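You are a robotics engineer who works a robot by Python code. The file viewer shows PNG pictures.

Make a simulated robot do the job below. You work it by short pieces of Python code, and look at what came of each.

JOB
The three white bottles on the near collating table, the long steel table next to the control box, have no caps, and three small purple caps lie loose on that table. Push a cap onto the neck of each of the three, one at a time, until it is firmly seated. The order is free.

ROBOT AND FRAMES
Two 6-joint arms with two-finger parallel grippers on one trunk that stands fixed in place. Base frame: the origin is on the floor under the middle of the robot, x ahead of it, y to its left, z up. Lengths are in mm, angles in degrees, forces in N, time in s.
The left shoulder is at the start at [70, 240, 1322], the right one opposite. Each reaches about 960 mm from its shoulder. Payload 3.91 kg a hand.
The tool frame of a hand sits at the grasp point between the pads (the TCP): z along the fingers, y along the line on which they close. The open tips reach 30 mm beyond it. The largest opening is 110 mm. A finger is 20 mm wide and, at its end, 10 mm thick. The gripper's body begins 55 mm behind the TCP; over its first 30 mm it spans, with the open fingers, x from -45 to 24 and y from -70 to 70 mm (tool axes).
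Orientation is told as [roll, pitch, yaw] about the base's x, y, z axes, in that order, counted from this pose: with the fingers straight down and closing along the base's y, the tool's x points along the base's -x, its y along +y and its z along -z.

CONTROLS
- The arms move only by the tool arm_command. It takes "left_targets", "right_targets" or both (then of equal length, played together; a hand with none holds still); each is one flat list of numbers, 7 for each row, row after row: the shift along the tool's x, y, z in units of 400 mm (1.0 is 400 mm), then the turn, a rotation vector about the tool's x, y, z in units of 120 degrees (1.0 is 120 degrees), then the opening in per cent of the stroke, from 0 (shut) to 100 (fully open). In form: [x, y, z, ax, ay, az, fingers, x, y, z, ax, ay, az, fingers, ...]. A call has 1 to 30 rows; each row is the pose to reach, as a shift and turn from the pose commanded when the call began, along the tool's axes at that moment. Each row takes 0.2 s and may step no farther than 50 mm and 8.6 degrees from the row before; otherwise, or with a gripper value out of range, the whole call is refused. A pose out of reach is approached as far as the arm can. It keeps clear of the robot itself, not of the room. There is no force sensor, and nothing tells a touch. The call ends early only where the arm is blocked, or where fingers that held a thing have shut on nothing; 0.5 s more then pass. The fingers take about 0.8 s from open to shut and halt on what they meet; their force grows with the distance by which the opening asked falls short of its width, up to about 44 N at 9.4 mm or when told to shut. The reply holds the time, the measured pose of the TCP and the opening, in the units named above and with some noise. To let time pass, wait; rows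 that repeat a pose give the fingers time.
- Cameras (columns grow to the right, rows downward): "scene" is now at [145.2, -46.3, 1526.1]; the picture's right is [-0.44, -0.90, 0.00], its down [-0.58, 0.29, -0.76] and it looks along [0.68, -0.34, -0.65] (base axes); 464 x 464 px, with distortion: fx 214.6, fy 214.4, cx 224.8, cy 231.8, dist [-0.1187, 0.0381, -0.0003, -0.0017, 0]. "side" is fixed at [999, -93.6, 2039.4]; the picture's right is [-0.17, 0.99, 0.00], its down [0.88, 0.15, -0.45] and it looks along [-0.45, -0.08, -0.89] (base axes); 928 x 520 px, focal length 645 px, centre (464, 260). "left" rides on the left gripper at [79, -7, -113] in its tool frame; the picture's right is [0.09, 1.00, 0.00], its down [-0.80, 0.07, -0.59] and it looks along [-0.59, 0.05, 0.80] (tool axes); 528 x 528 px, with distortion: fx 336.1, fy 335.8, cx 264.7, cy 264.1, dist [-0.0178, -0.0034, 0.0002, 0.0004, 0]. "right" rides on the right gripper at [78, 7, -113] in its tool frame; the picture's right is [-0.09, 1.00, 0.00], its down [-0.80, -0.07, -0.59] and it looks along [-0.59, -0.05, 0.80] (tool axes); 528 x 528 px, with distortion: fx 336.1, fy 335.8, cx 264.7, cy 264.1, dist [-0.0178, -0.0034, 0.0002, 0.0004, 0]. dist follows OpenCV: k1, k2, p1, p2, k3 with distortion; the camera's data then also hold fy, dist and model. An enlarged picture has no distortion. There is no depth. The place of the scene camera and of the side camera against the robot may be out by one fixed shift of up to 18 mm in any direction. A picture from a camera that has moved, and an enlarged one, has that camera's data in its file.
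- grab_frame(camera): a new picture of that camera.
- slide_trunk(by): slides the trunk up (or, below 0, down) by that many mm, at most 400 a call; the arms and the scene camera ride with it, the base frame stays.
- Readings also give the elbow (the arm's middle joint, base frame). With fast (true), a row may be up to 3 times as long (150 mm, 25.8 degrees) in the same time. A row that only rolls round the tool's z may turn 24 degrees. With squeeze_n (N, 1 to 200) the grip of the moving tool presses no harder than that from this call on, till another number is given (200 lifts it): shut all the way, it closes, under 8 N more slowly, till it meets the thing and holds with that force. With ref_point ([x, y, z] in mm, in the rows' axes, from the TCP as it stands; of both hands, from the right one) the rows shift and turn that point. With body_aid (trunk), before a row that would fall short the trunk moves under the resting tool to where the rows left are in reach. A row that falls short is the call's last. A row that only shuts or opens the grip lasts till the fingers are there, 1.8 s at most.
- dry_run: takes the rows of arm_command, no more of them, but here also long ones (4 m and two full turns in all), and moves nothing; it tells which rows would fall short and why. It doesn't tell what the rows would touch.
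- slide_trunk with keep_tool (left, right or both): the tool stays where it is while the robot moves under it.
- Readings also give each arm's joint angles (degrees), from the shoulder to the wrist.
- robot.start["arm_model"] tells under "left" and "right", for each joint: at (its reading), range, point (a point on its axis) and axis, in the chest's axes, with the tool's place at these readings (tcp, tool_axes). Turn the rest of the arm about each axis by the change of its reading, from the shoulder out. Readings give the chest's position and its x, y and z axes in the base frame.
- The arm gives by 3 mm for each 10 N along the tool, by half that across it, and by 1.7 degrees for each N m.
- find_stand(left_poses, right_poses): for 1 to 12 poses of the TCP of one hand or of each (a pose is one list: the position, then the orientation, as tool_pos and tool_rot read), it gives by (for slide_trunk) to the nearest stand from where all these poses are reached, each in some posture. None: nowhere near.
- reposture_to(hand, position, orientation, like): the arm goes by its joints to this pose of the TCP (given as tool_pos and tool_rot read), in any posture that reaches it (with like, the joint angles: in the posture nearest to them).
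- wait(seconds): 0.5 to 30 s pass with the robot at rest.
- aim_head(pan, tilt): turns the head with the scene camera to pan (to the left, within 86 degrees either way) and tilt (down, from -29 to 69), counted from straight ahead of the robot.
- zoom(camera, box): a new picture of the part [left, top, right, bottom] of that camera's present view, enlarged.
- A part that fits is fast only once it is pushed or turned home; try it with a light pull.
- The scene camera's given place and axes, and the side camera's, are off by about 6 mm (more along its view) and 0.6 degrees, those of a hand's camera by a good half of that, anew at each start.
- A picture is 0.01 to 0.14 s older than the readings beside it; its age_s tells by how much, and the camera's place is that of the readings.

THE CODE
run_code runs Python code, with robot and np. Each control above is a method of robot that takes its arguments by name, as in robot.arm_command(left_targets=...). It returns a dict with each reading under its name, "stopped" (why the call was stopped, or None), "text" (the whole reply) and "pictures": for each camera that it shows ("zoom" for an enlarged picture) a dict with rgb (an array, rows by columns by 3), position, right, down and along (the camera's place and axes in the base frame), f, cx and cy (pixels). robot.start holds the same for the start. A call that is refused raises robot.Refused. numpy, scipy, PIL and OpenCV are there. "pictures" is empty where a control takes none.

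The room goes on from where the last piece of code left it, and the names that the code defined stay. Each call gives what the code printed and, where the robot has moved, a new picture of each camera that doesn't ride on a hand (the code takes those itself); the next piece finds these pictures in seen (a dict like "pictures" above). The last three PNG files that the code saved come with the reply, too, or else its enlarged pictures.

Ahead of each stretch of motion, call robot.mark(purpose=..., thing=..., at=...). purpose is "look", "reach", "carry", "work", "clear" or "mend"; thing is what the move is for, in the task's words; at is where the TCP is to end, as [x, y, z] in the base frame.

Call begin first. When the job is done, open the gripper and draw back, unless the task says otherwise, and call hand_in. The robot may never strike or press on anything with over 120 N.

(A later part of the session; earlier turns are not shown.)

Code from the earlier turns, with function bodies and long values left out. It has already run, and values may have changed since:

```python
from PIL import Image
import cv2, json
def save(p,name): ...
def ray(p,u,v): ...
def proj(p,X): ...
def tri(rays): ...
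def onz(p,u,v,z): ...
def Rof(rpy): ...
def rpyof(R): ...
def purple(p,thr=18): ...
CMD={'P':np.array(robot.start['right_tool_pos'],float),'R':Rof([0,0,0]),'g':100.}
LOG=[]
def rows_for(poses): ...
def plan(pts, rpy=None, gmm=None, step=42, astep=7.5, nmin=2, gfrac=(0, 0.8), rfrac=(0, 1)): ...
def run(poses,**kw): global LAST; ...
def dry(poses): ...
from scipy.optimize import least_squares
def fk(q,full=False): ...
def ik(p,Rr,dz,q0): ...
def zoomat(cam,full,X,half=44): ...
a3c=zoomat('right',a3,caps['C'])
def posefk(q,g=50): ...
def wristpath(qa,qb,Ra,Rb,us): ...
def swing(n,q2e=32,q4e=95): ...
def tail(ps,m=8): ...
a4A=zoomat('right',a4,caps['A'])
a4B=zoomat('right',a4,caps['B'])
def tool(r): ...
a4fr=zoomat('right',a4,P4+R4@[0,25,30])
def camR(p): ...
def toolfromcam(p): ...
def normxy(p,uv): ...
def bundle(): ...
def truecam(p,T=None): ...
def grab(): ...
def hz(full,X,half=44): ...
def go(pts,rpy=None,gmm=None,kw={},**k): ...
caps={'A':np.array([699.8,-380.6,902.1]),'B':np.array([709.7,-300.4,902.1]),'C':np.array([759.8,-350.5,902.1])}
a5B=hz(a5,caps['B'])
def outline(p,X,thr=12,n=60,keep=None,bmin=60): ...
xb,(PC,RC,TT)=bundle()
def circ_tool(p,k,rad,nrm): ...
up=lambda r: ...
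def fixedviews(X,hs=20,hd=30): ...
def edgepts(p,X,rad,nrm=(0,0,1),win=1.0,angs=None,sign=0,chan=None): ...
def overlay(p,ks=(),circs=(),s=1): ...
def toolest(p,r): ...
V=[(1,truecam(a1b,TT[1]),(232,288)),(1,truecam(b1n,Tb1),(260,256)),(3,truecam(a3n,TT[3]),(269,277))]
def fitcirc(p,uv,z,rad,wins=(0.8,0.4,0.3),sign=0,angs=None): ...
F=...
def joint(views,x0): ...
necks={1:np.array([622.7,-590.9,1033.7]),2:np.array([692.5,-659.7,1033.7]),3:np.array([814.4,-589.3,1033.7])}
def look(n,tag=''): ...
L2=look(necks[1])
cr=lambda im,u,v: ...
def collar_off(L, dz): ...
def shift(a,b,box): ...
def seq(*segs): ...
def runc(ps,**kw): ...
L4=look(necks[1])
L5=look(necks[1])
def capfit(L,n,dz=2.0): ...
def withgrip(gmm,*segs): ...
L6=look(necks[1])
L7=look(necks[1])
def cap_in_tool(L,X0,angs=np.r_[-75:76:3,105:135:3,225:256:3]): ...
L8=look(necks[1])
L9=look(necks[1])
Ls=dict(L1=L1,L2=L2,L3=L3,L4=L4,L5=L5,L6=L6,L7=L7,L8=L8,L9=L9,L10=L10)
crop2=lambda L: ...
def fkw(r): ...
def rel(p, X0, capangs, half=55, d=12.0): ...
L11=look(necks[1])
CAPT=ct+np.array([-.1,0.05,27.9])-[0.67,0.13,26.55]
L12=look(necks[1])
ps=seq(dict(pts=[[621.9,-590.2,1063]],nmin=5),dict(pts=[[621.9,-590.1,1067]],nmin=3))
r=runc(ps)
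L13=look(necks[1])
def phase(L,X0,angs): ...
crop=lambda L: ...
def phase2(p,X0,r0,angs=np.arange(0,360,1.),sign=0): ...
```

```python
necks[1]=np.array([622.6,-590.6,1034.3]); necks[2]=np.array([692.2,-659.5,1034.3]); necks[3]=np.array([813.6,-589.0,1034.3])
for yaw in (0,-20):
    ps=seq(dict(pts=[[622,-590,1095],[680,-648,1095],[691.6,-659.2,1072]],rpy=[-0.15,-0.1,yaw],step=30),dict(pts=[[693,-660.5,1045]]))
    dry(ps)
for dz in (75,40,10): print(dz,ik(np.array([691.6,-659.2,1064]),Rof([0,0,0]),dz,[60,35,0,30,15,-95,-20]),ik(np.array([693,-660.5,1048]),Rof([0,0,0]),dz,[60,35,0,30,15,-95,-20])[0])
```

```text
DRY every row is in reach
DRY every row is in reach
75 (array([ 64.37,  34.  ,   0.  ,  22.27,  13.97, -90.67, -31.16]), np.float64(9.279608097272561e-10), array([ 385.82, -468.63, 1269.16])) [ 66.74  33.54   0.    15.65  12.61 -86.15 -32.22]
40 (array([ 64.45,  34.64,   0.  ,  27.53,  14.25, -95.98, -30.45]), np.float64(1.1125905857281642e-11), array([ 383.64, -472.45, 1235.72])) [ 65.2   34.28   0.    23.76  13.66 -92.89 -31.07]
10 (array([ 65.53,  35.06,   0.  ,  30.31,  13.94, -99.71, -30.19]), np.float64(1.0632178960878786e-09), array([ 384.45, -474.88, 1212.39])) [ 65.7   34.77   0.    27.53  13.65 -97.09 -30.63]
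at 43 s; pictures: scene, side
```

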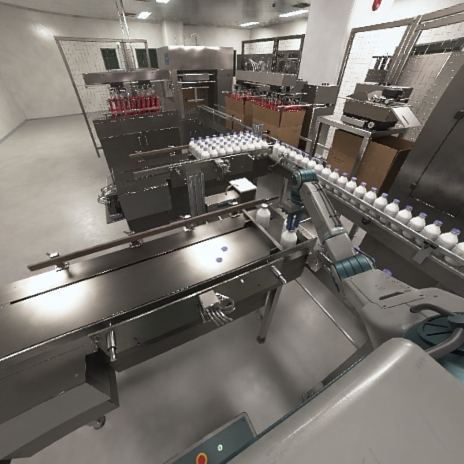

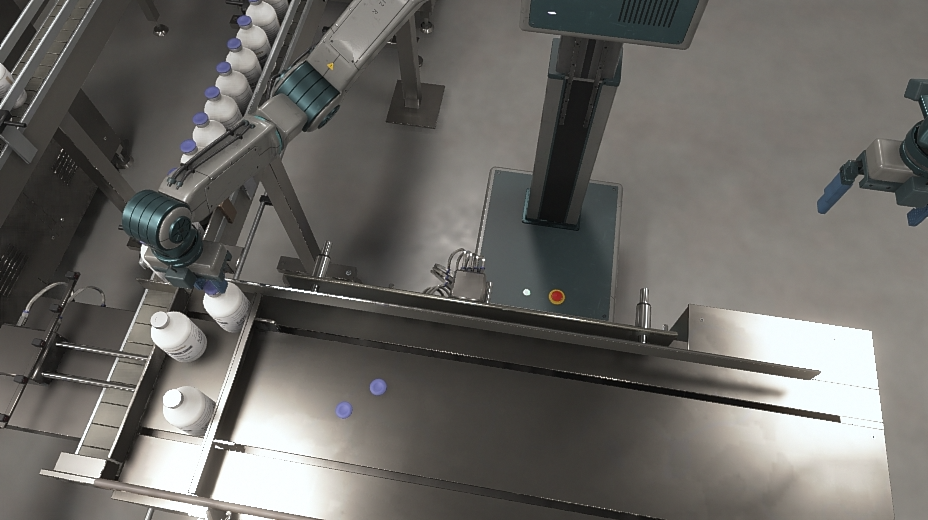

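```python
robot.mark(purpose='mend',thing='purple cap',at=[691.6,-659.5,1064.5])
r=runc(plan([[622,-590,1095],[684,-652,1098],[691.7,-659.3,1070]],rpy=[-0.15,-0.1,0],step=28),squeeze_n=30)
M1=look(necks[2])
def neckoff(L,n,capt):
    p=truecam(L['z'],L['T']); az=np.degrees(np.arctan2(*(p['position']-n)[[1,0]])); X=n.copy()
    for w in (2,1,.5,.35):
        K=edgepts(p,X,13.75,win=w,sign=1,angs=az+np.r_[-55:56:3]); Q=np.array([onz(p,*u,X[2]) for u in K])
        s=least_squares(lambda x:np.linalg.norm(Q[:,:2]-x,axis=1)-13.75,X[:2],loss='cauchy',f_scale=.1); X=np.r_[s.x,X[2]]
    Xc=L['T'][0]+L['T'][1]@capt; print('neck',X,'neck-cap',X-Xc); Image.fromarray(overlay(p,[K],[(Xc,14.95)])).save('o1.png'); return X-Xc
print(cap_in_tool(M1,M1['T'][0]+M1['T'][1]@CAPT)); neckoff(M1,necks[2],CAPT)
```

```text
t 45.6 stop None cmd [ 691.7 -659.3 1070. ] [-0.15 -0.1   0.  ] meas [690.3, -660.2, 1070.8] [-0.1, 0.1, 0.0] open 28.7 J [62.4, 34.4, 0.0, 27.3, 15.0, -93.8, -30.2] chest [3.8, -1.4, 1395.7]
 tool [ 691.17 -659.31 1070.55] [-0.11  0.16 -0.04]
[ 0.08  0.09 26.67]
neck [ 692.12 -659.78 1034.3 ] neck-cap [ 0.27 -0.59 -7.99]
at 46 s; pictures: scene, side, o2.png, o3.png, o1.png
```

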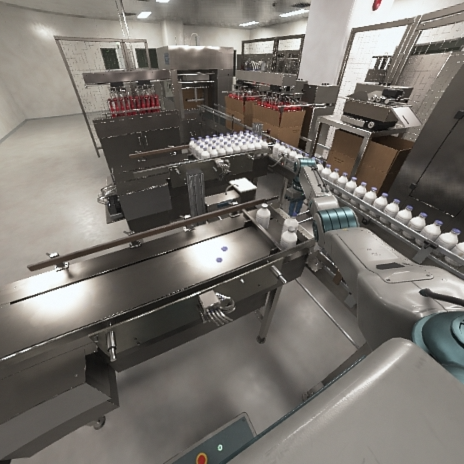

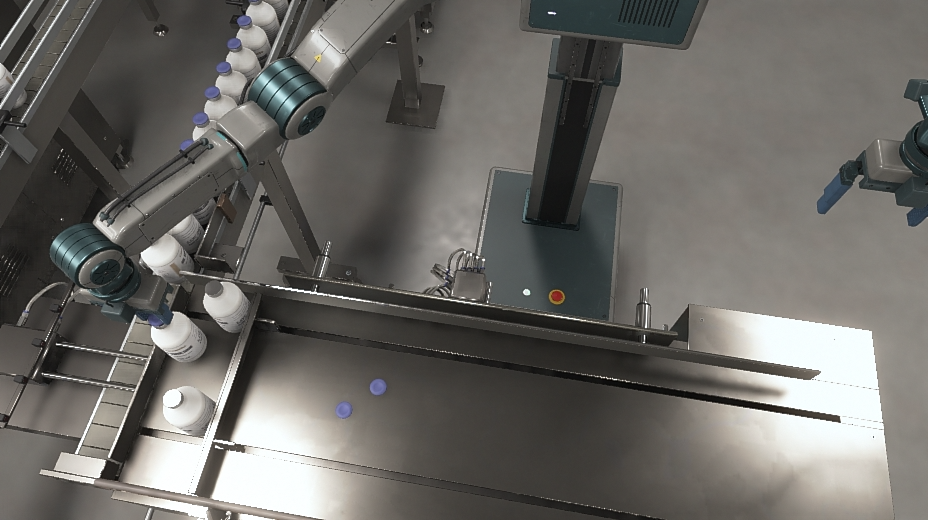

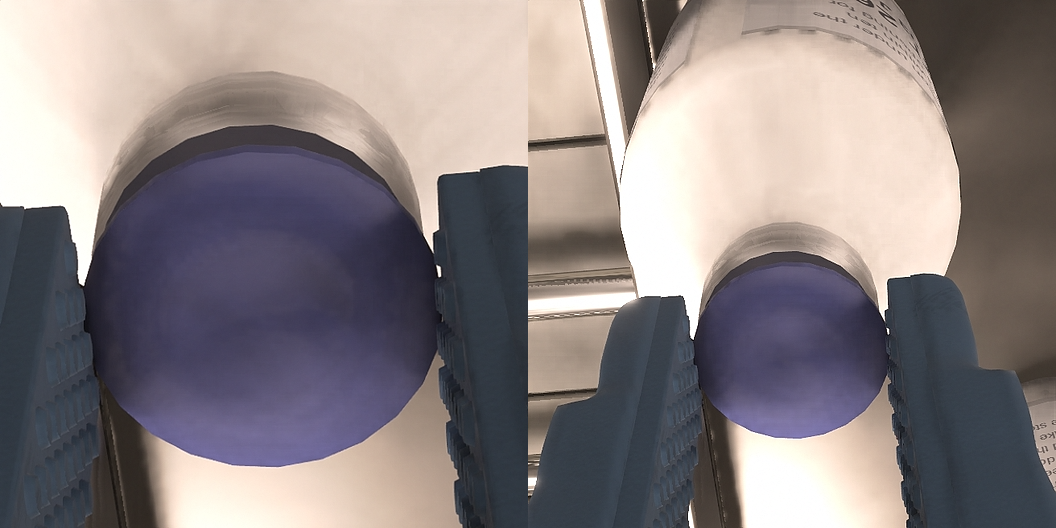

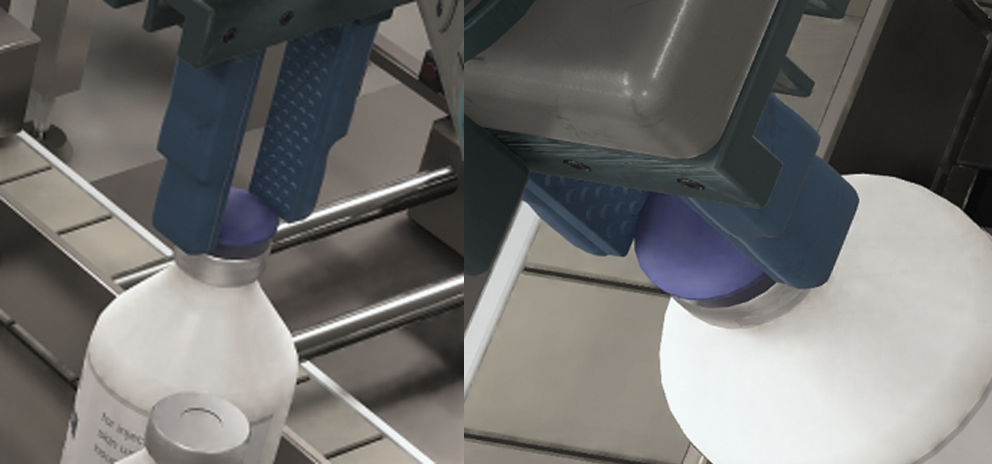

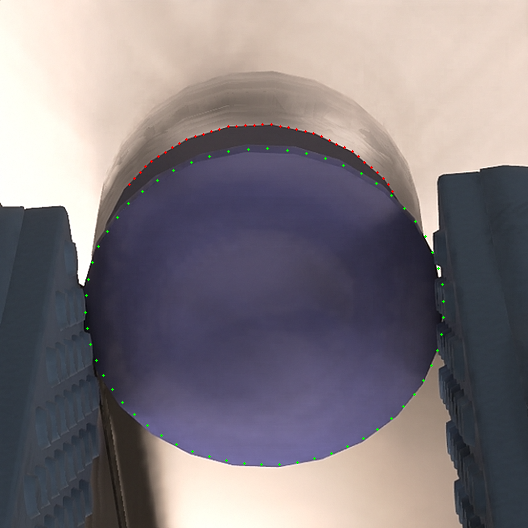

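```python
robot.mark(purpose='work',thing='purple cap on the bottle neck',at=[691.5,-659.8,1064.3])
r=runc(seq(dict(pts=[[691.9,-659.9,1067],[691.9,-659.9,1063.5]],nmin=3),dict(pts=[[693.1,-661.4,1051]],nmin=5)))
M2=look(necks[2]); print(collar_off(M2,11.6)[0])
print('outline',shift(M1['side'],M2['side'],(370,380,560,515)), 'armonly',fkw(r)[1]+[3,0,1396.5]-CMD['P'],fkw(M1['read'])[1]+[3,0,1396.5]-[691.7,-659.3,1070])
```

```text
t 47.4 stop None cmd [ 693.1 -661.4 1051. ] [-0.15 -0.1   0.  ] meas [692.4, -659.5, 1064.0] [-0.2, -0.3, 0.0] open 28.7 J [65.1, 34.0, 0.0, 21.2, 13.7, -89.8, -31.5] chest [0.8, 3.1, 1396.4]
 tool [ 692.08 -659.45 1064.3 ] [-0.14 -0.29 -0.01]
[-0.68  0.36  0.  ]
outline (array([0.08, 0.11]), 0.999) armonly [ 0.69  0.49 14.45] [-2.88  1.57  4.68]
at 47 s; pictures: scene, side, o2.png, o3.png
```

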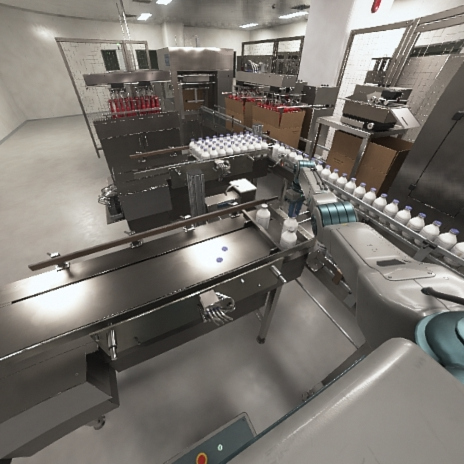

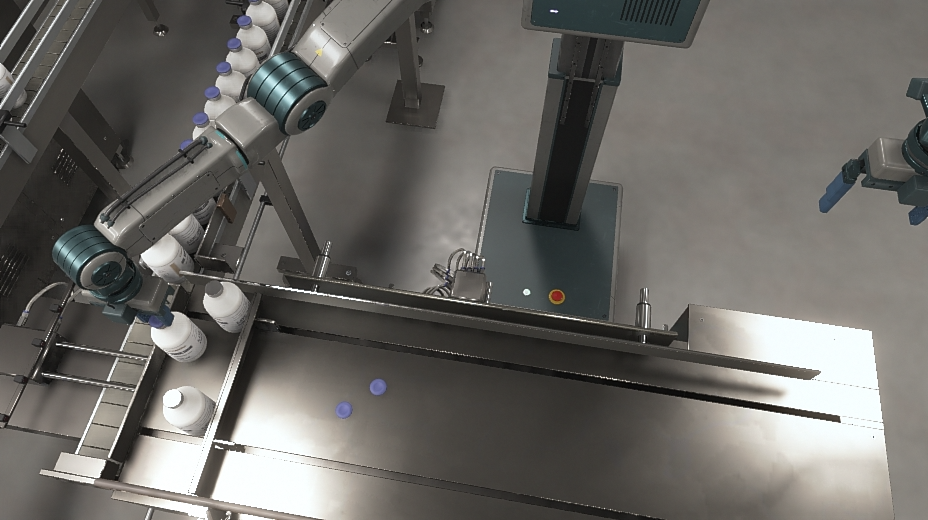

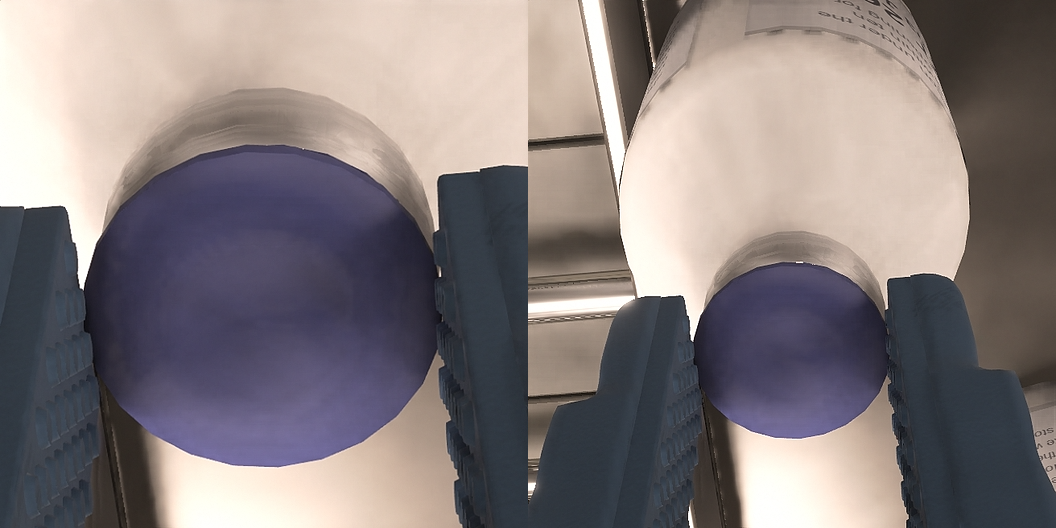

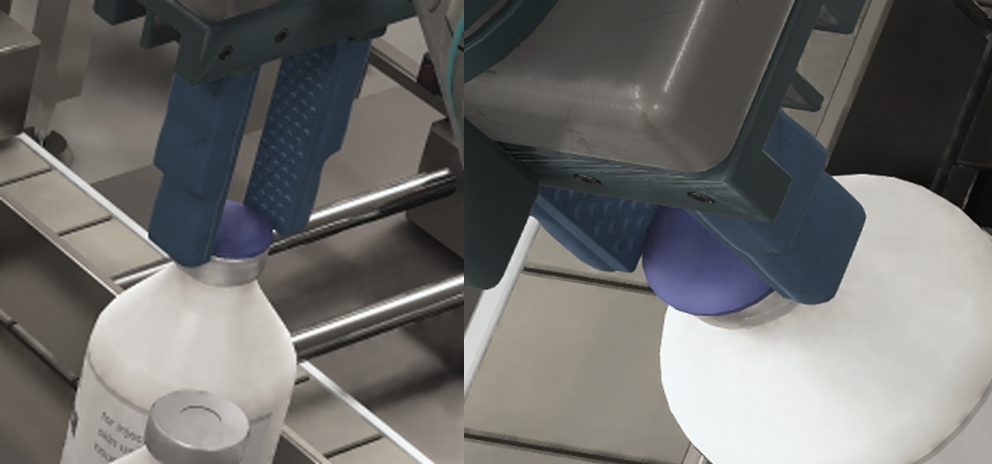

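```python
ps=plan([[692.0,-660.0,1062.6]],nmin=5); ps.append((ps[-1][0],ps[-1][1],33.5/1.1))
r=runc(ps)
M3=look(necks[2]); print(cap_in_tool(M3,necks[2]+[.5,0,2]),collar_off(M3,11)[0])
print('outline',shift(M1['side'],M3['side'],(370,380,560,515)),'cap',shift(M2['side'],M3['side'],(385,300,470,345)))
```

```text
t 49.4 stop None cmd [ 692.  -660.  1062.6] [-0.15 -0.1   0.  ] meas [691.1, -659.9, 1061.5] [-0.2, 0.0, 0.0] open 33.6 J [62.8, 34.3, 0.0, 25.5, 14.8, -92.1, -30.6] chest [5.4, -0.7, 1396.1]
 tool [ 691.38 -660.36 1061.78] [-0.22  0.06 -0.02]
[-0.67  0.03 23.85] [0.59 0.11 0.  ]
outline (array([-0.11,  0.23]), 0.997) cap (array([-0.92,  1.6 ]), 0.993)
at 49 s; pictures: scene, side, o2.png, o3.png
```

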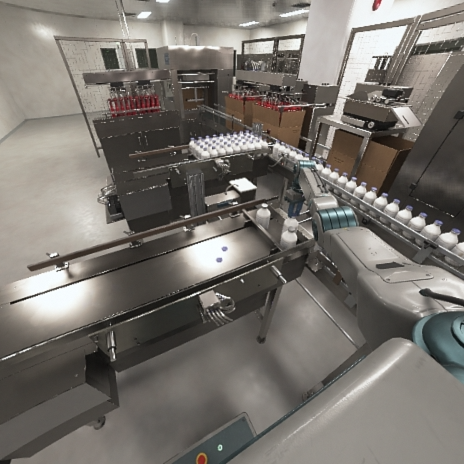

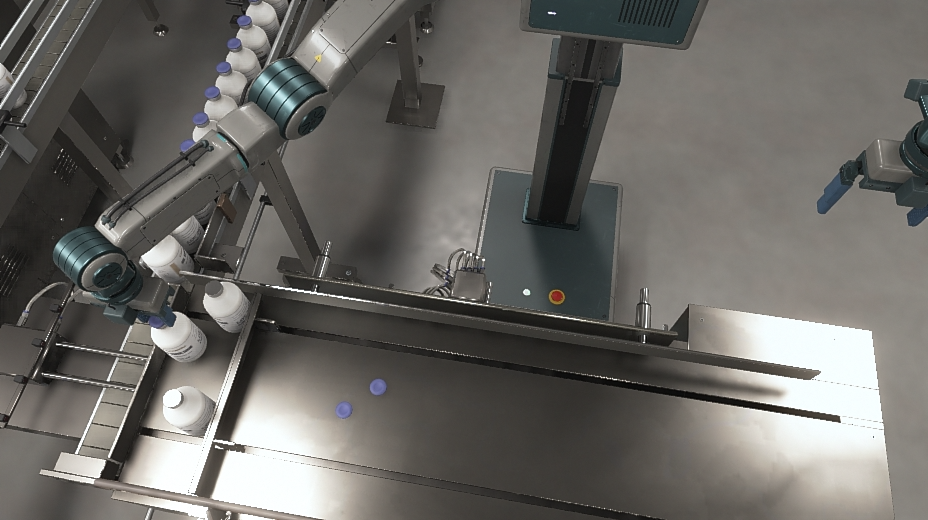

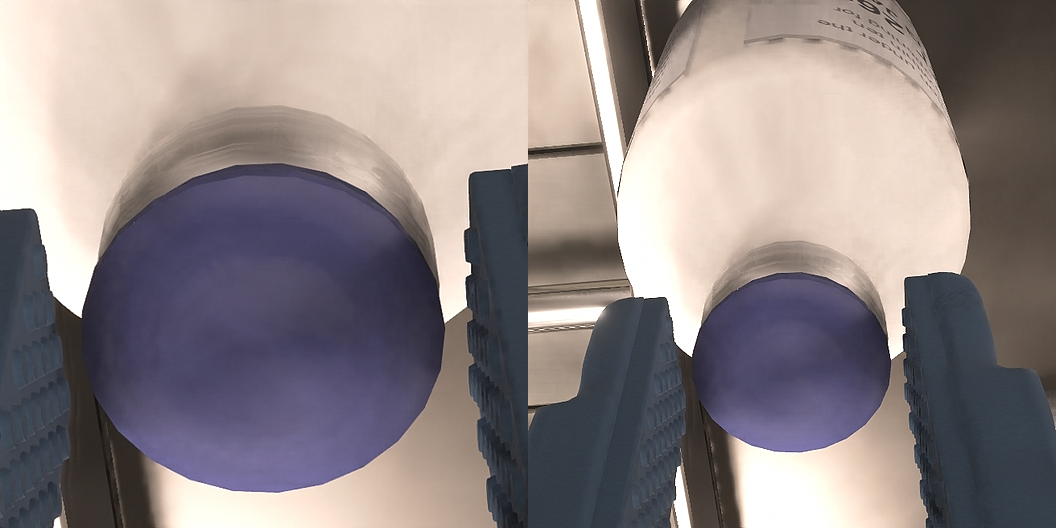

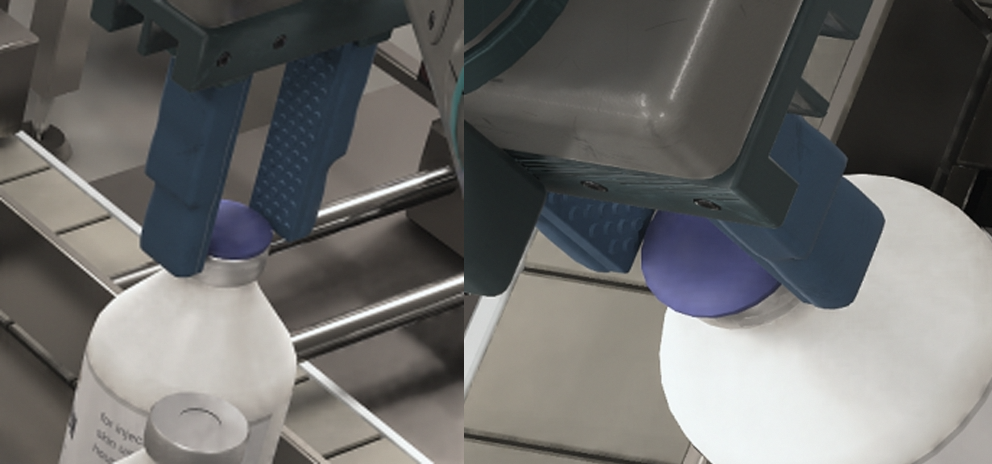

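```python
r=runc(seq(dict(pts=[[692.6,-660.0,1065.4],[692.6,-657.2,1065.4]],nmin=4)))
M4=look(necks[2]); print(cap_in_tool(M4,necks[2]+[1,0,2]),collar_off(M4,11.6)[0])
print('outline',shift(M3['side'],M4['side'],(370,380,560,515)),'cap',shift(M3['side'],M4['side'],(385,300,470,345)))
```

```text
t 50.4 stop None cmd [ 692.6 -657.2 1065.4] [-0.15 -0.1   0.  ] meas [692.7, -657.7, 1065.0] [-0.2, -0.1, 0.0] open 33.6 J [62.3, 34.2, 0.0, 26.9, 15.0, -93.0, -30.2] chest [5.4, -0.8, 1396.1]
 tool [ 692.16 -657.87 1065.39] [-0.23 -0.03 -0.02]
[-0.33 -1.67 26.98] [-0.76 -1.76  0.  ]
outline (array([-0.01, -0.02]), 1.0) cap (array([ 0.53, -0.39]), 0.973)
at 50 s; pictures: scene, side, o2.png, o3.png
```

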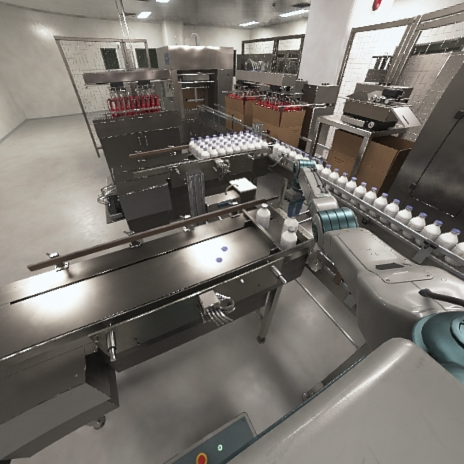

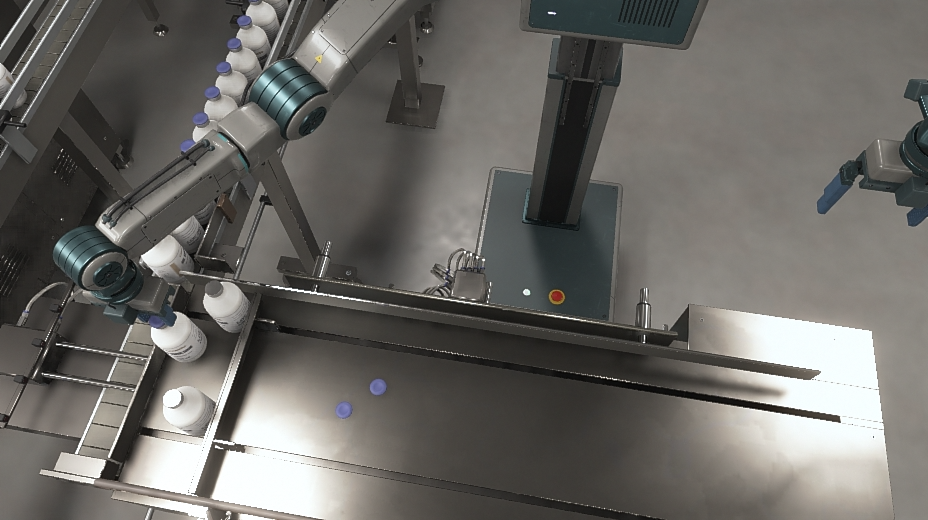

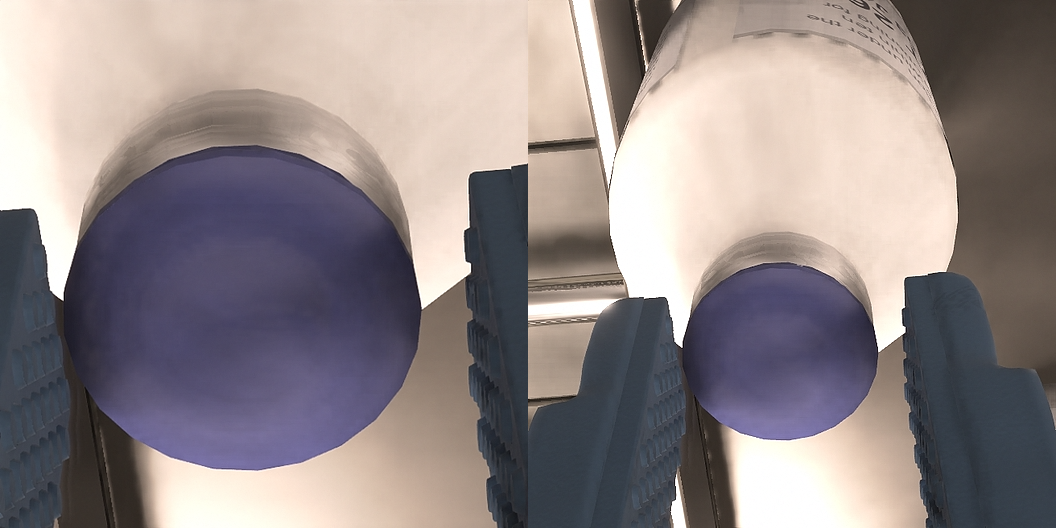

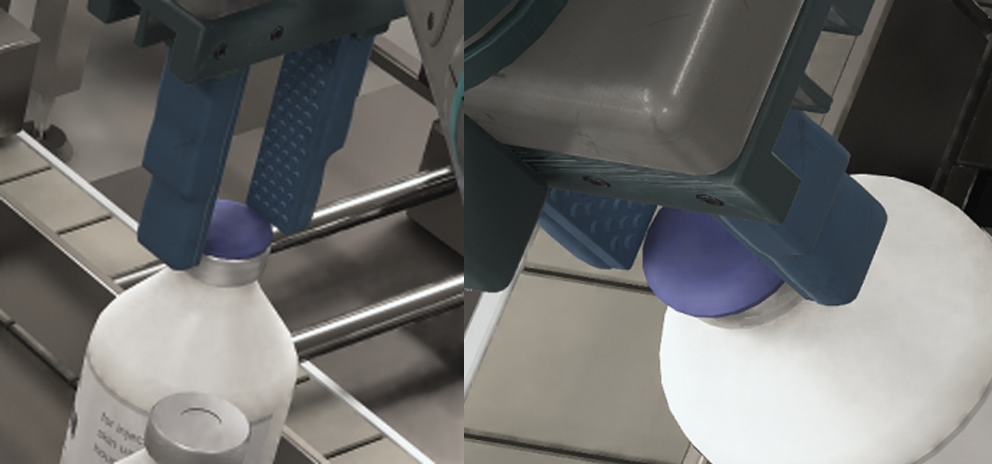

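```python
r=runc(plan([CMD['P']+[0,1.1,0]],nmin=2))
M5=look(necks[2]); print(cap_in_tool(M5,necks[2]+[1,1,2]),collar_off(M5,11.6)[0])
print('outline',shift(M3['side'],M5['side'],(370,380,560,515)),'cap',shift(M3['side'],M5['side'],(385,300,470,345)))
```

```text
t 50.9 stop None cmd [ 692.6 -656.1 1065.4] [-0.15 -0.1   0.  ] meas [692.5, -656.5, 1065.7] [-0.2, 0.0, 0.0] open 33.6 J [62.3, 34.1, 0.0, 26.8, 15.0, -93.1, -30.1] chest [5.5, -0.7, 1396.1]
 tool [ 692.79 -656.77 1065.49] [-0.21  0.05 -0.07]
[ 0.66 -1.69 26.58] [ 0.01 -0.2   0.  ]
outline (array([-0.01, -0.01]), 1.0) cap (array([ 1.18, -1.1 ]), 0.934)
at 51 s; pictures: scene, side, o2.png, o3.png
```

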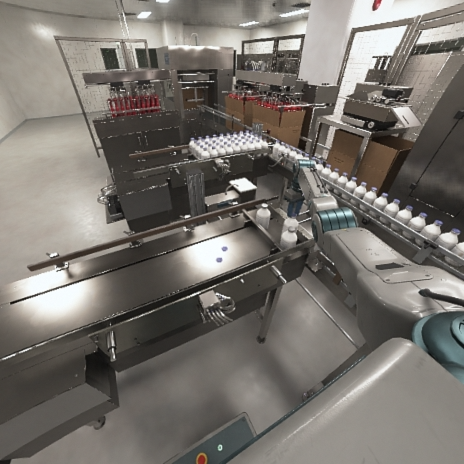

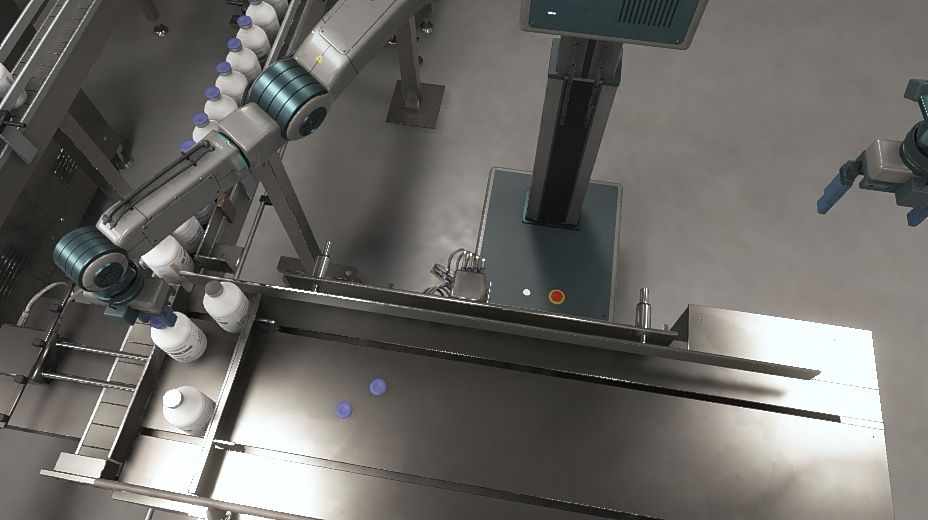

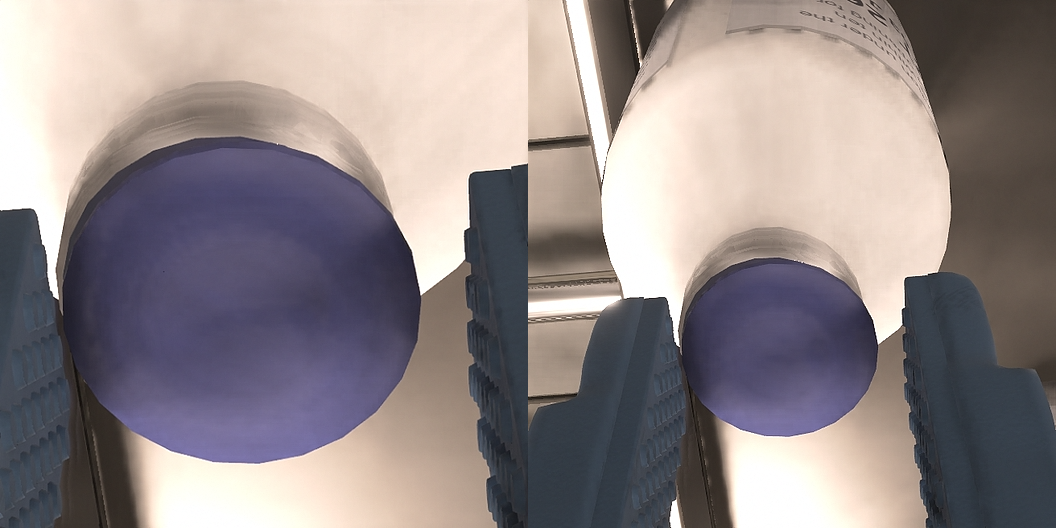

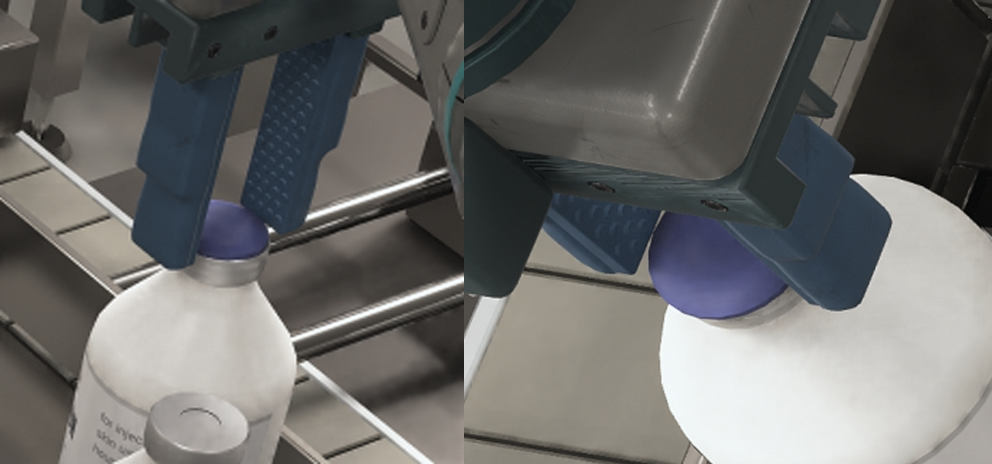

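```python
for nm,L,free in (('L2',L2,[-1.85,.75,5.4]),('L6',L6,[-1.85,.75,5.4]),('L12',L12,[-1.85,.75,5.4]),('M2',M2,None)):
    r=L['read']; l=[x for x in LOG if x[2]==r['right_tool_pos']][-1]
    if free is None:
        free=np.mean([fkw(K['read'])[1]+[3,0,1396.5]-[x for x in LOG if x[2]==K['read']['right_tool_pos']][-1][0] for K in (M1,M3,M4,M5)],0)
    q=np.array(r['right_joint angles']); J=np.array([(fk(q+np.eye(7)[i]*0.01)[0]-fk(q)[0])/np.radians(0.01) for i in range(7)])
    nat=J.T@J[:,2]; d=fkw(r)[1]+[3,0,1396.5]-l[0]-free
    k=(d[:2]@nat[:2])/(nat[:2]@nat[:2])
    print(nm,'arm give',d,'joint-give direction',nat/nat[2],'force at most',round(d[2]/.3),'if joints give',round((d[2]-k*nat[2])/.3))
for dz in (75,45,30,15): print(dz,ik(np.array([695.5,-664.3,1024]),Rof([0,0,0]),dz,[60,35,0,30,15,-95,-20])[:2])
```

```text
L2 arm give [ 1.48 -0.49  7.04] joint-give direction [ 0.34 -0.27  1.  ] force at most 23 if joints give 12
L6 arm give [ 3.01 -0.75 12.03] joint-give direction [ 0.33 -0.27  1.  ] force at most 40 if joints give 18
L12 arm give [ 4.05 -2.72 17.47] joint-give direction [ 0.34 -0.28  1.  ] force at most 58 if joints give 21
M2 arm give [ 3.04 -0.45  9.68] joint-give direction [ 0.4  -0.25  1.  ] force at most 32 if joints give 12
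75 (array([ 70.1 ,  33.14,   0.  ,   5.97,  10.88, -78.3 , -33.59]), np.float64(4.55726597608797))
45 (array([ 72.72,  33.47,   0.  ,   5.97,   9.5 , -81.63, -33.68]), np.float64(0.1045248745229905))
30 (array([ 68.63,  33.88,   0.  ,  15.56,  11.7 , -87.73, -32.51]), np.float64(4.8334577512629043e-11))
15 (array([ 67.78,  34.18,   0.  ,  19.38,  12.24, -90.8 , -32.01]), np.float64(6.176312345865472e-13))
at 51 s; pictures: none, as the robot has not moved
```

```python
robot.mark(purpose='mend',thing='purple cap',at=[692,-659.6,1072])
ps=plan([CMD['P']+[0,-2.0,0.2]],nmin=2); ps.append((ps[-1][0],ps[-1][1],0.))
r=runc(ps,squeeze_n=200)
M6=look(necks[2]); print(cap_in_tool(M6,necks[2]+[1,1,2]))
```

```text
t 52.0 stop None cmd [ 692.6 -658.1 1065.6] [-0.15 -0.1   0.  ] meas [692.6, -658.2, 1065.8] [-0.2, 0.0, 0.0] open 28.0 J [62.7, 34.2, 0.0, 26.2, 14.8, -92.9, -30.3] chest [5.5, -0.7, 1396.1]
 tool [ 692.41 -658.13 1064.79] [-0.18  0.12  0.03]
[-0.86  0.2  28.61]
at 52 s; pictures: scene, side, o2.png, o3.png
```

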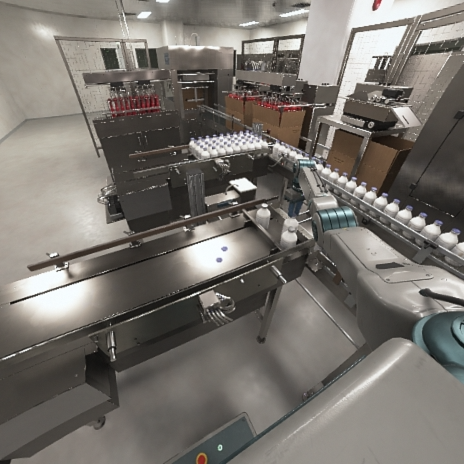

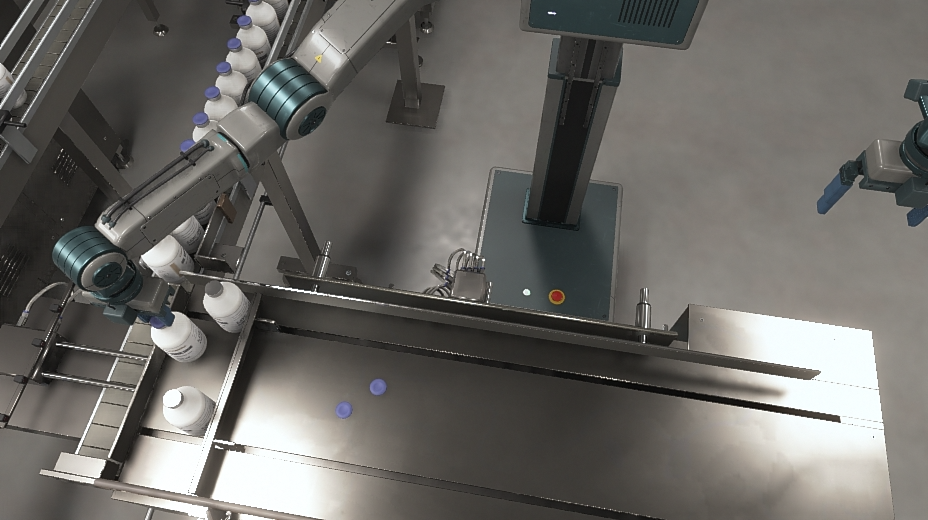

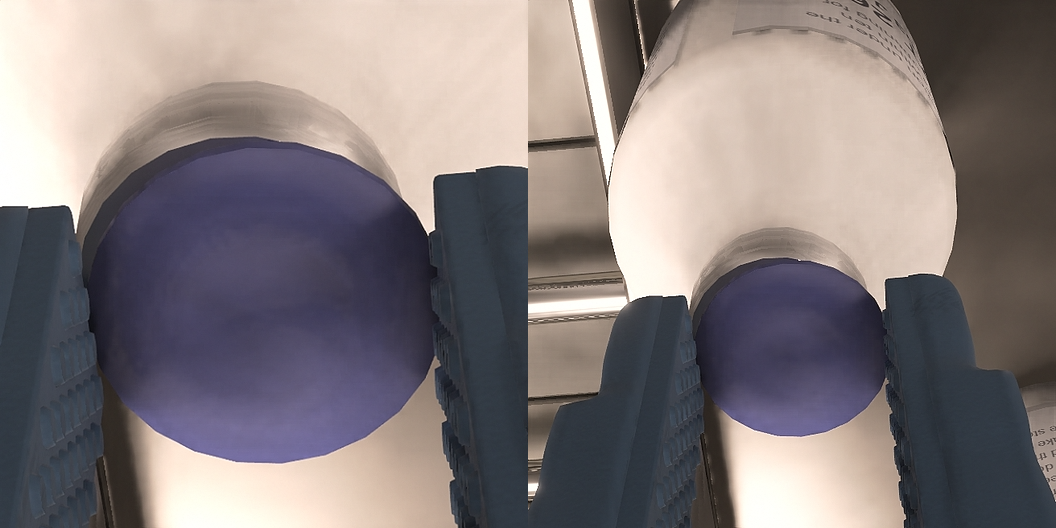

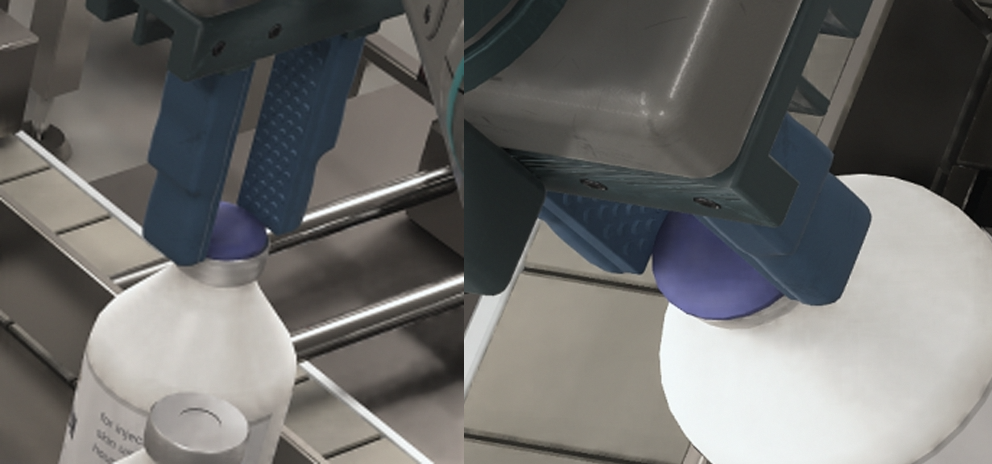

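```python
r=runc(plan([[692.4,-658.4,1100],[691.8,-659.6,1128]],nmin=5))
assert r['right_opening']>26
r=robot.slide_trunk(by=-55); LAST=r; CMD['P']=CMD['P']+[0,0,-55]; print(r['text'])
M7=look(necks[2]); print(cap_in_tool(M7,M7['T'][0]+M7['T'][1]@CAPT)); neckoff(M7,necks[2],CAPT)
```

```text
t 53.4 stop None cmd [ 691.8 -659.6 1128. ] [-0.15 -0.1   0.  ] meas [692.0, -659.2, 1128.5] [-0.2, 0.1, 0.0] open 28.0 J [64.3, 35.4, 0.0, 33.1, 14.7, -101.2, -29.7] chest [5.5, -0.7, 1396.1]
time_s: 54.8
left_tool_pos: [449.8, 377.1, 1231.3]
left_tool_rot: [0.0, 0.1, -0.1]
left_opening: 109.9
left_joint angles: [-17.3, 144.0, 0.0, 122.3, 131.3, -48.4, 24.8]
left_elbow: [188.1, 480.2, 1653.2]
right_tool_pos: [690.1, -660.9, 1074.2]
right_tool_rot: [-0.2, 0.0, 0.0]
right_opening: 28.0
right_joint angles: [64.4, 35.4, 0.0, 32.9, 14.6, -101.1, -29.8]
right_elbow: [379.8, -476.8, 1214.8]
trunk travel left (down, up): [-837.0, 103.0]
chest position: [3.7, -0.8, 1342.1]
chest axes: [[1.0, 0.0, -0.0025], [0.0, 1.0, 0.0005], [0.0025, -0.0005, 1.0]]
head pan, tilt: [-26.2, 40.5]
 tool [ 690.43 -659.99 1073.98] [-0.19  0.06 -0.01]
[ 0.05  0.31 27.26]
neck [ 691.96 -659.65 1034.3 ] neck-cap [  0.81   0.25 -11.41]
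at 55 s; pictures: scene, side, o2.png, o3.png, o1.png
```

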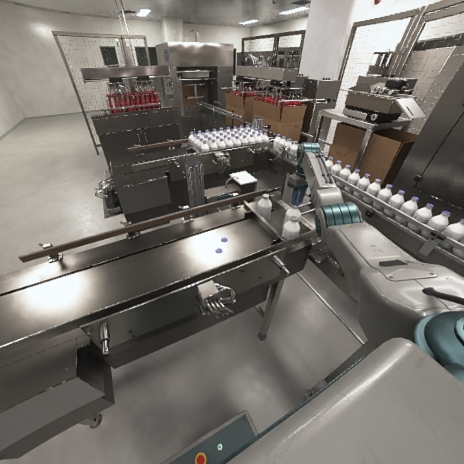

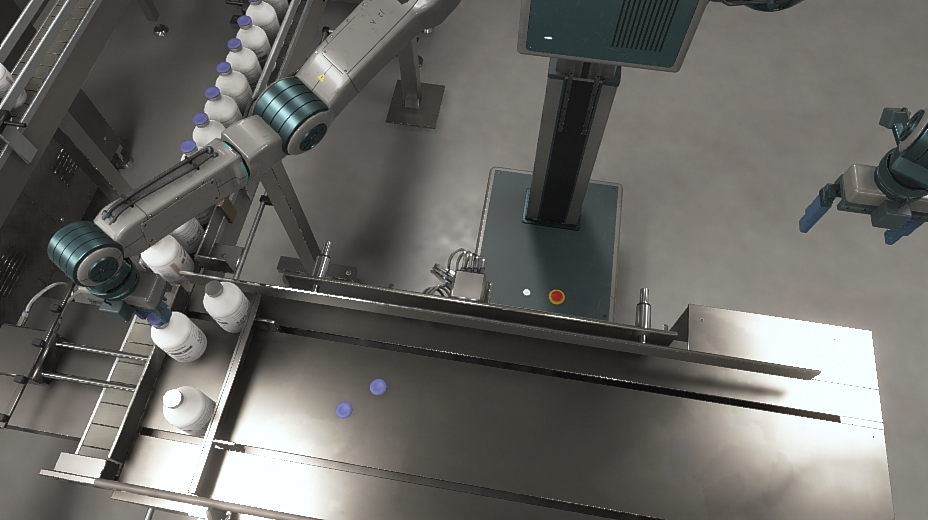

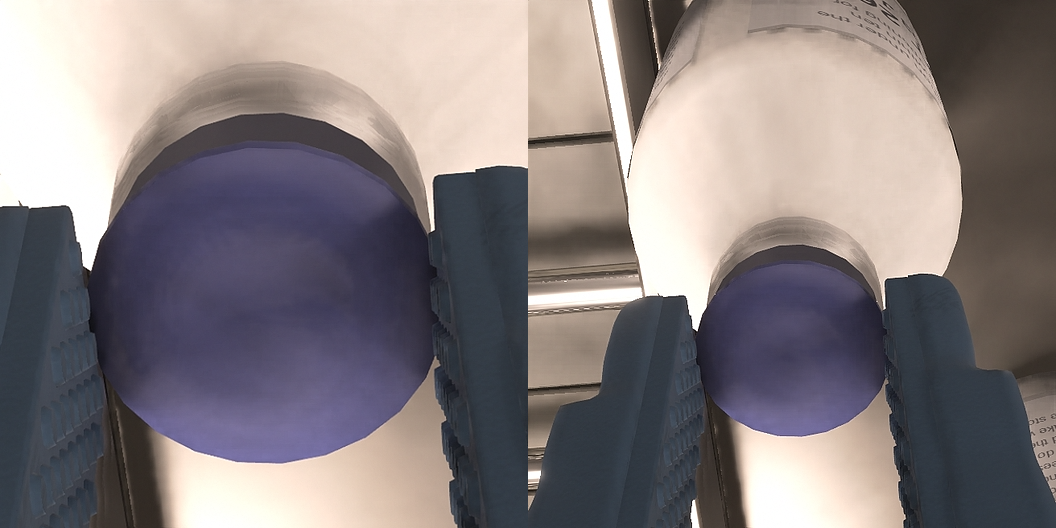

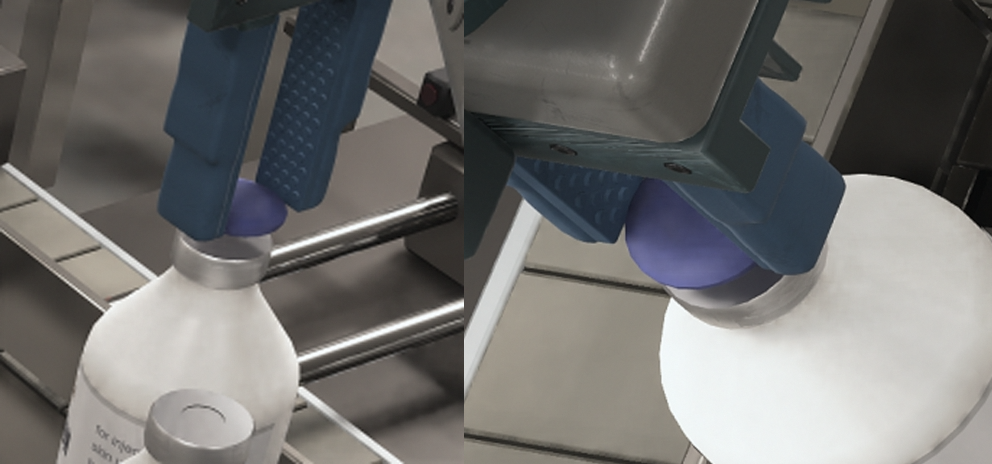

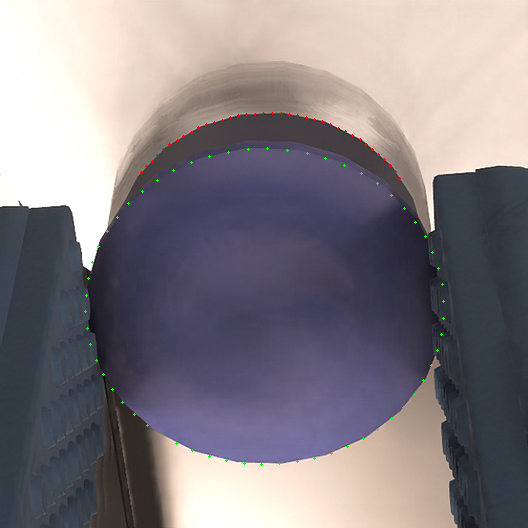

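```python
CAPT=np.array([-0.72,0.22,28.6])
robot.mark(purpose='work',thing='purple cap on the bottle neck',at=[691.3,-659.7,1064.8])
r=runc(seq(dict(pts=[[692.0,-659.3,1068],[692.0,-659.3,1063.5]],nmin=3),dict(pts=[[694.6,-662.7,1025]],nmin=10)))
print(r['text'][-520:])
M8=look(necks[2]); print(cap_in_tool(M8,necks[2]+[0,0,2]),collar_off(M8,11.6)[0])
print('outline',shift(M7['side'],M8['side'],(370,380,560,515)), 'armonly',fkw(r)[1]+[3,0,1341.5]-CMD['P'],fkw(M7['read'])[1]+[3,0,1341.5]-[691.8,-659.6,1073])
```

```text
t 57.5 stop None cmd [ 694.6 -662.7 1025. ] [-0.15 -0.1   0.  ] meas [691.4, -658.9, 1063.4] [-1.6, -1.5, -0.1] open 28.5 J [65.9, 34.7, 0.0, 26.8, 13.1, -94.9, -30.7] chest [-6.9, 10.2, 1341.7]
.0, 121.9, 132.0, -47.8, 24.4]
left_elbow: [194.3, 476.1, 1654.4]
right_tool_pos: [691.4, -658.9, 1063.4]
right_tool_rot: [-1.6, -1.5, -0.1]
right_opening: 28.5
right_joint angles: [65.9, 34.7, 0.0, 26.8, 13.1, -94.9, -30.7]
right_elbow: [388.0, -473.7, 1224.2]
right joints allow a turn about the tool's z of: [200.0, -140.0]
trunk travel left (down, up): [-837.0, 103.0]
chest position: [-6.9, 10.2, 1341.7]
chest axes: [[1.0, 0.0001, 0.0058], [0.0, 1.0, -0.0078], [-0.0058, 0.0078, 1.0]]
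head pan, tilt: [-26.2, 40.5]
 tool [ 691.68 -658.55 1063.28] [-1.58 -1.44 -0.14]
[ 0.25  0.05 25.6 ] [ 0.63 -1.02  0.  ]
outline (array([-0.13,  0.25]), 0.996) armonly [ 2.85 -2.09 30.6 ] [-3.36  0.54  5.46]
at 57 s; pictures: scene, side, o2.png, o3.png
```

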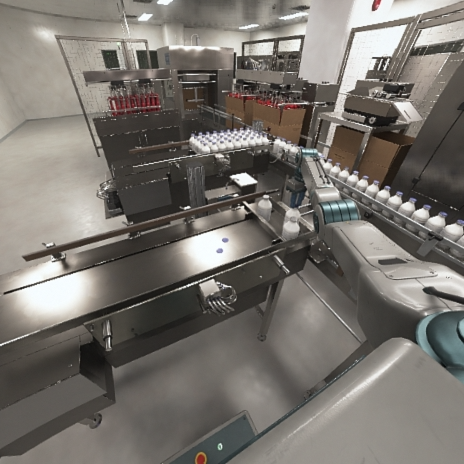

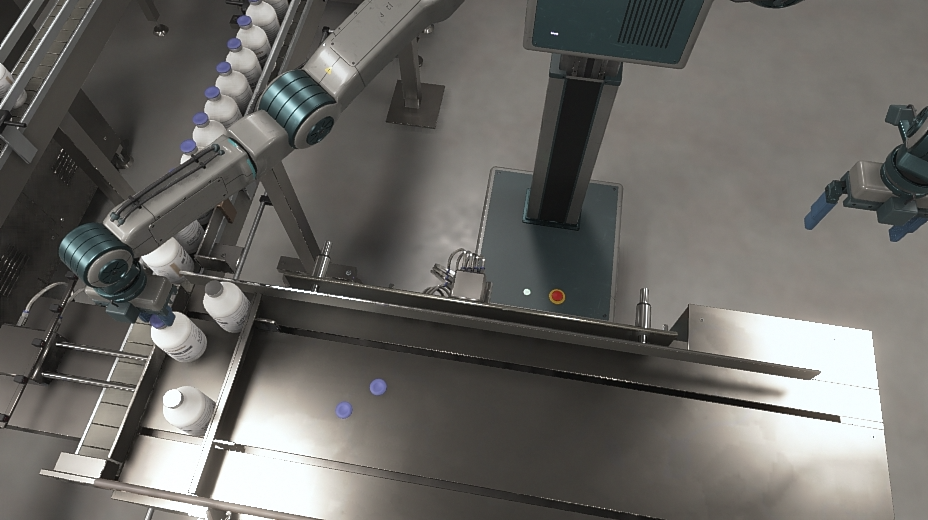

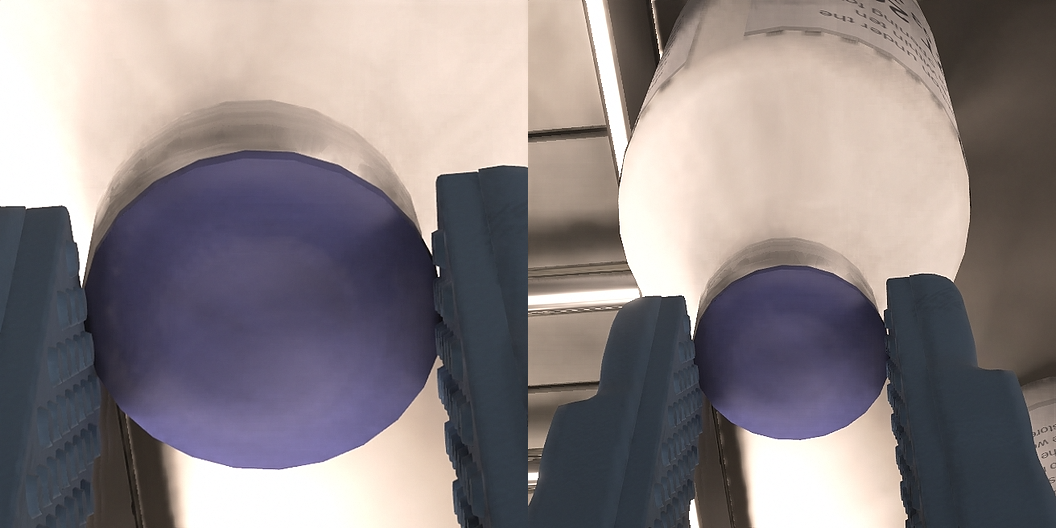

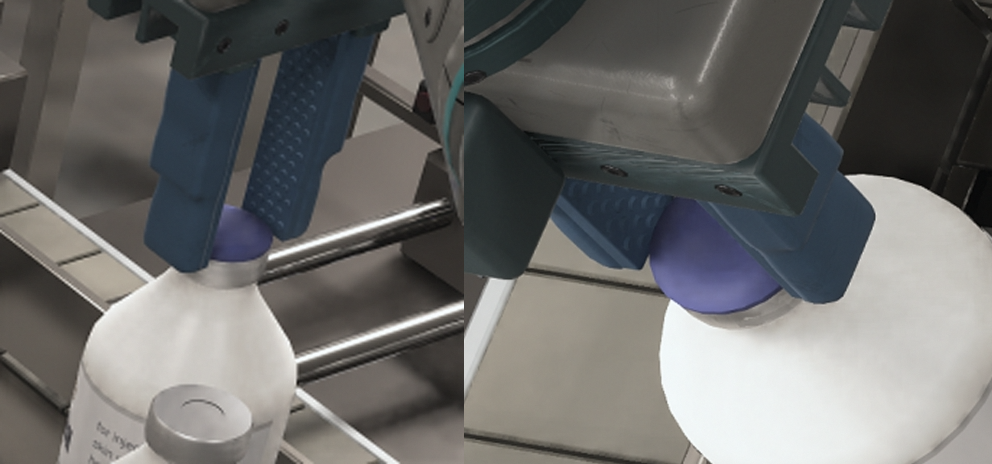

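```python
r=runc(plan([[691.9,-659.5,1062.8]],nmin=8))
M9=look(necks[2]); print(cap_in_tool(M9,necks[2]+[0,0,2]),collar_off(M9,10.2)[0])
print('outline',shift(M7['side'],M9['side'],(370,380,560,515)))
r=runc([(CMD['P'],CMD['R'],0.)]+plan([[691.9,-659.5,1066.5]],nmin=4),squeeze_n=10)
M10=look(necks[2]); print(cap_in_tool(M10,necks[2]+[0,0,4]),collar_off(M10,10.2)[0])
print('outline',shift(M7['side'],M10['side'],(370,380,560,515)))
Image.fromarray(np.hstack([L['z']['rgb'] for L in (M8,M9,M10)])).save('o1.png')
```

```text
t 59.4 stop None cmd [ 691.9 -659.5 1062.8] [-0.15 -0.1   0.  ] meas [692.2, -658.8, 1064.2] [-0.1, 0.1, 0.0] open 28.4 J [63.8, 35.2, 0.0, 32.4, 14.8, -100.1, -29.7] chest [4.4, -1.4, 1340.7]
 tool [ 691.76 -658.34 1064.13] [-0.13  0.15 -0.02]
[-0.33  0.13 26.63] [-0.38 -0.94  0.  ]
outline (array([-0.16,  0.27]), 0.996)
t 60.5 stop None cmd [ 691.9 -659.5 1066.5] [-0.15 -0.1   0.  ] meas [690.6, -657.8, 1066.7] [-0.1, 0.2, 0.1] open 29.0 J [63.8, 35.2, 0.0, 32.9, 14.8, -100.6, -29.6] chest [4.4, -1.3, 1340.9]
 tool [ 690.58 -658.17 1066.33] [-0.13  0.23  0.04]
[-0.14  0.15 26.38] [-0.86 -1.13  0.  ]
outline (array([-0.14,  0.22]), 0.997)
at 61 s; pictures: scene, side, o2.png, o3.png, o1.png
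```

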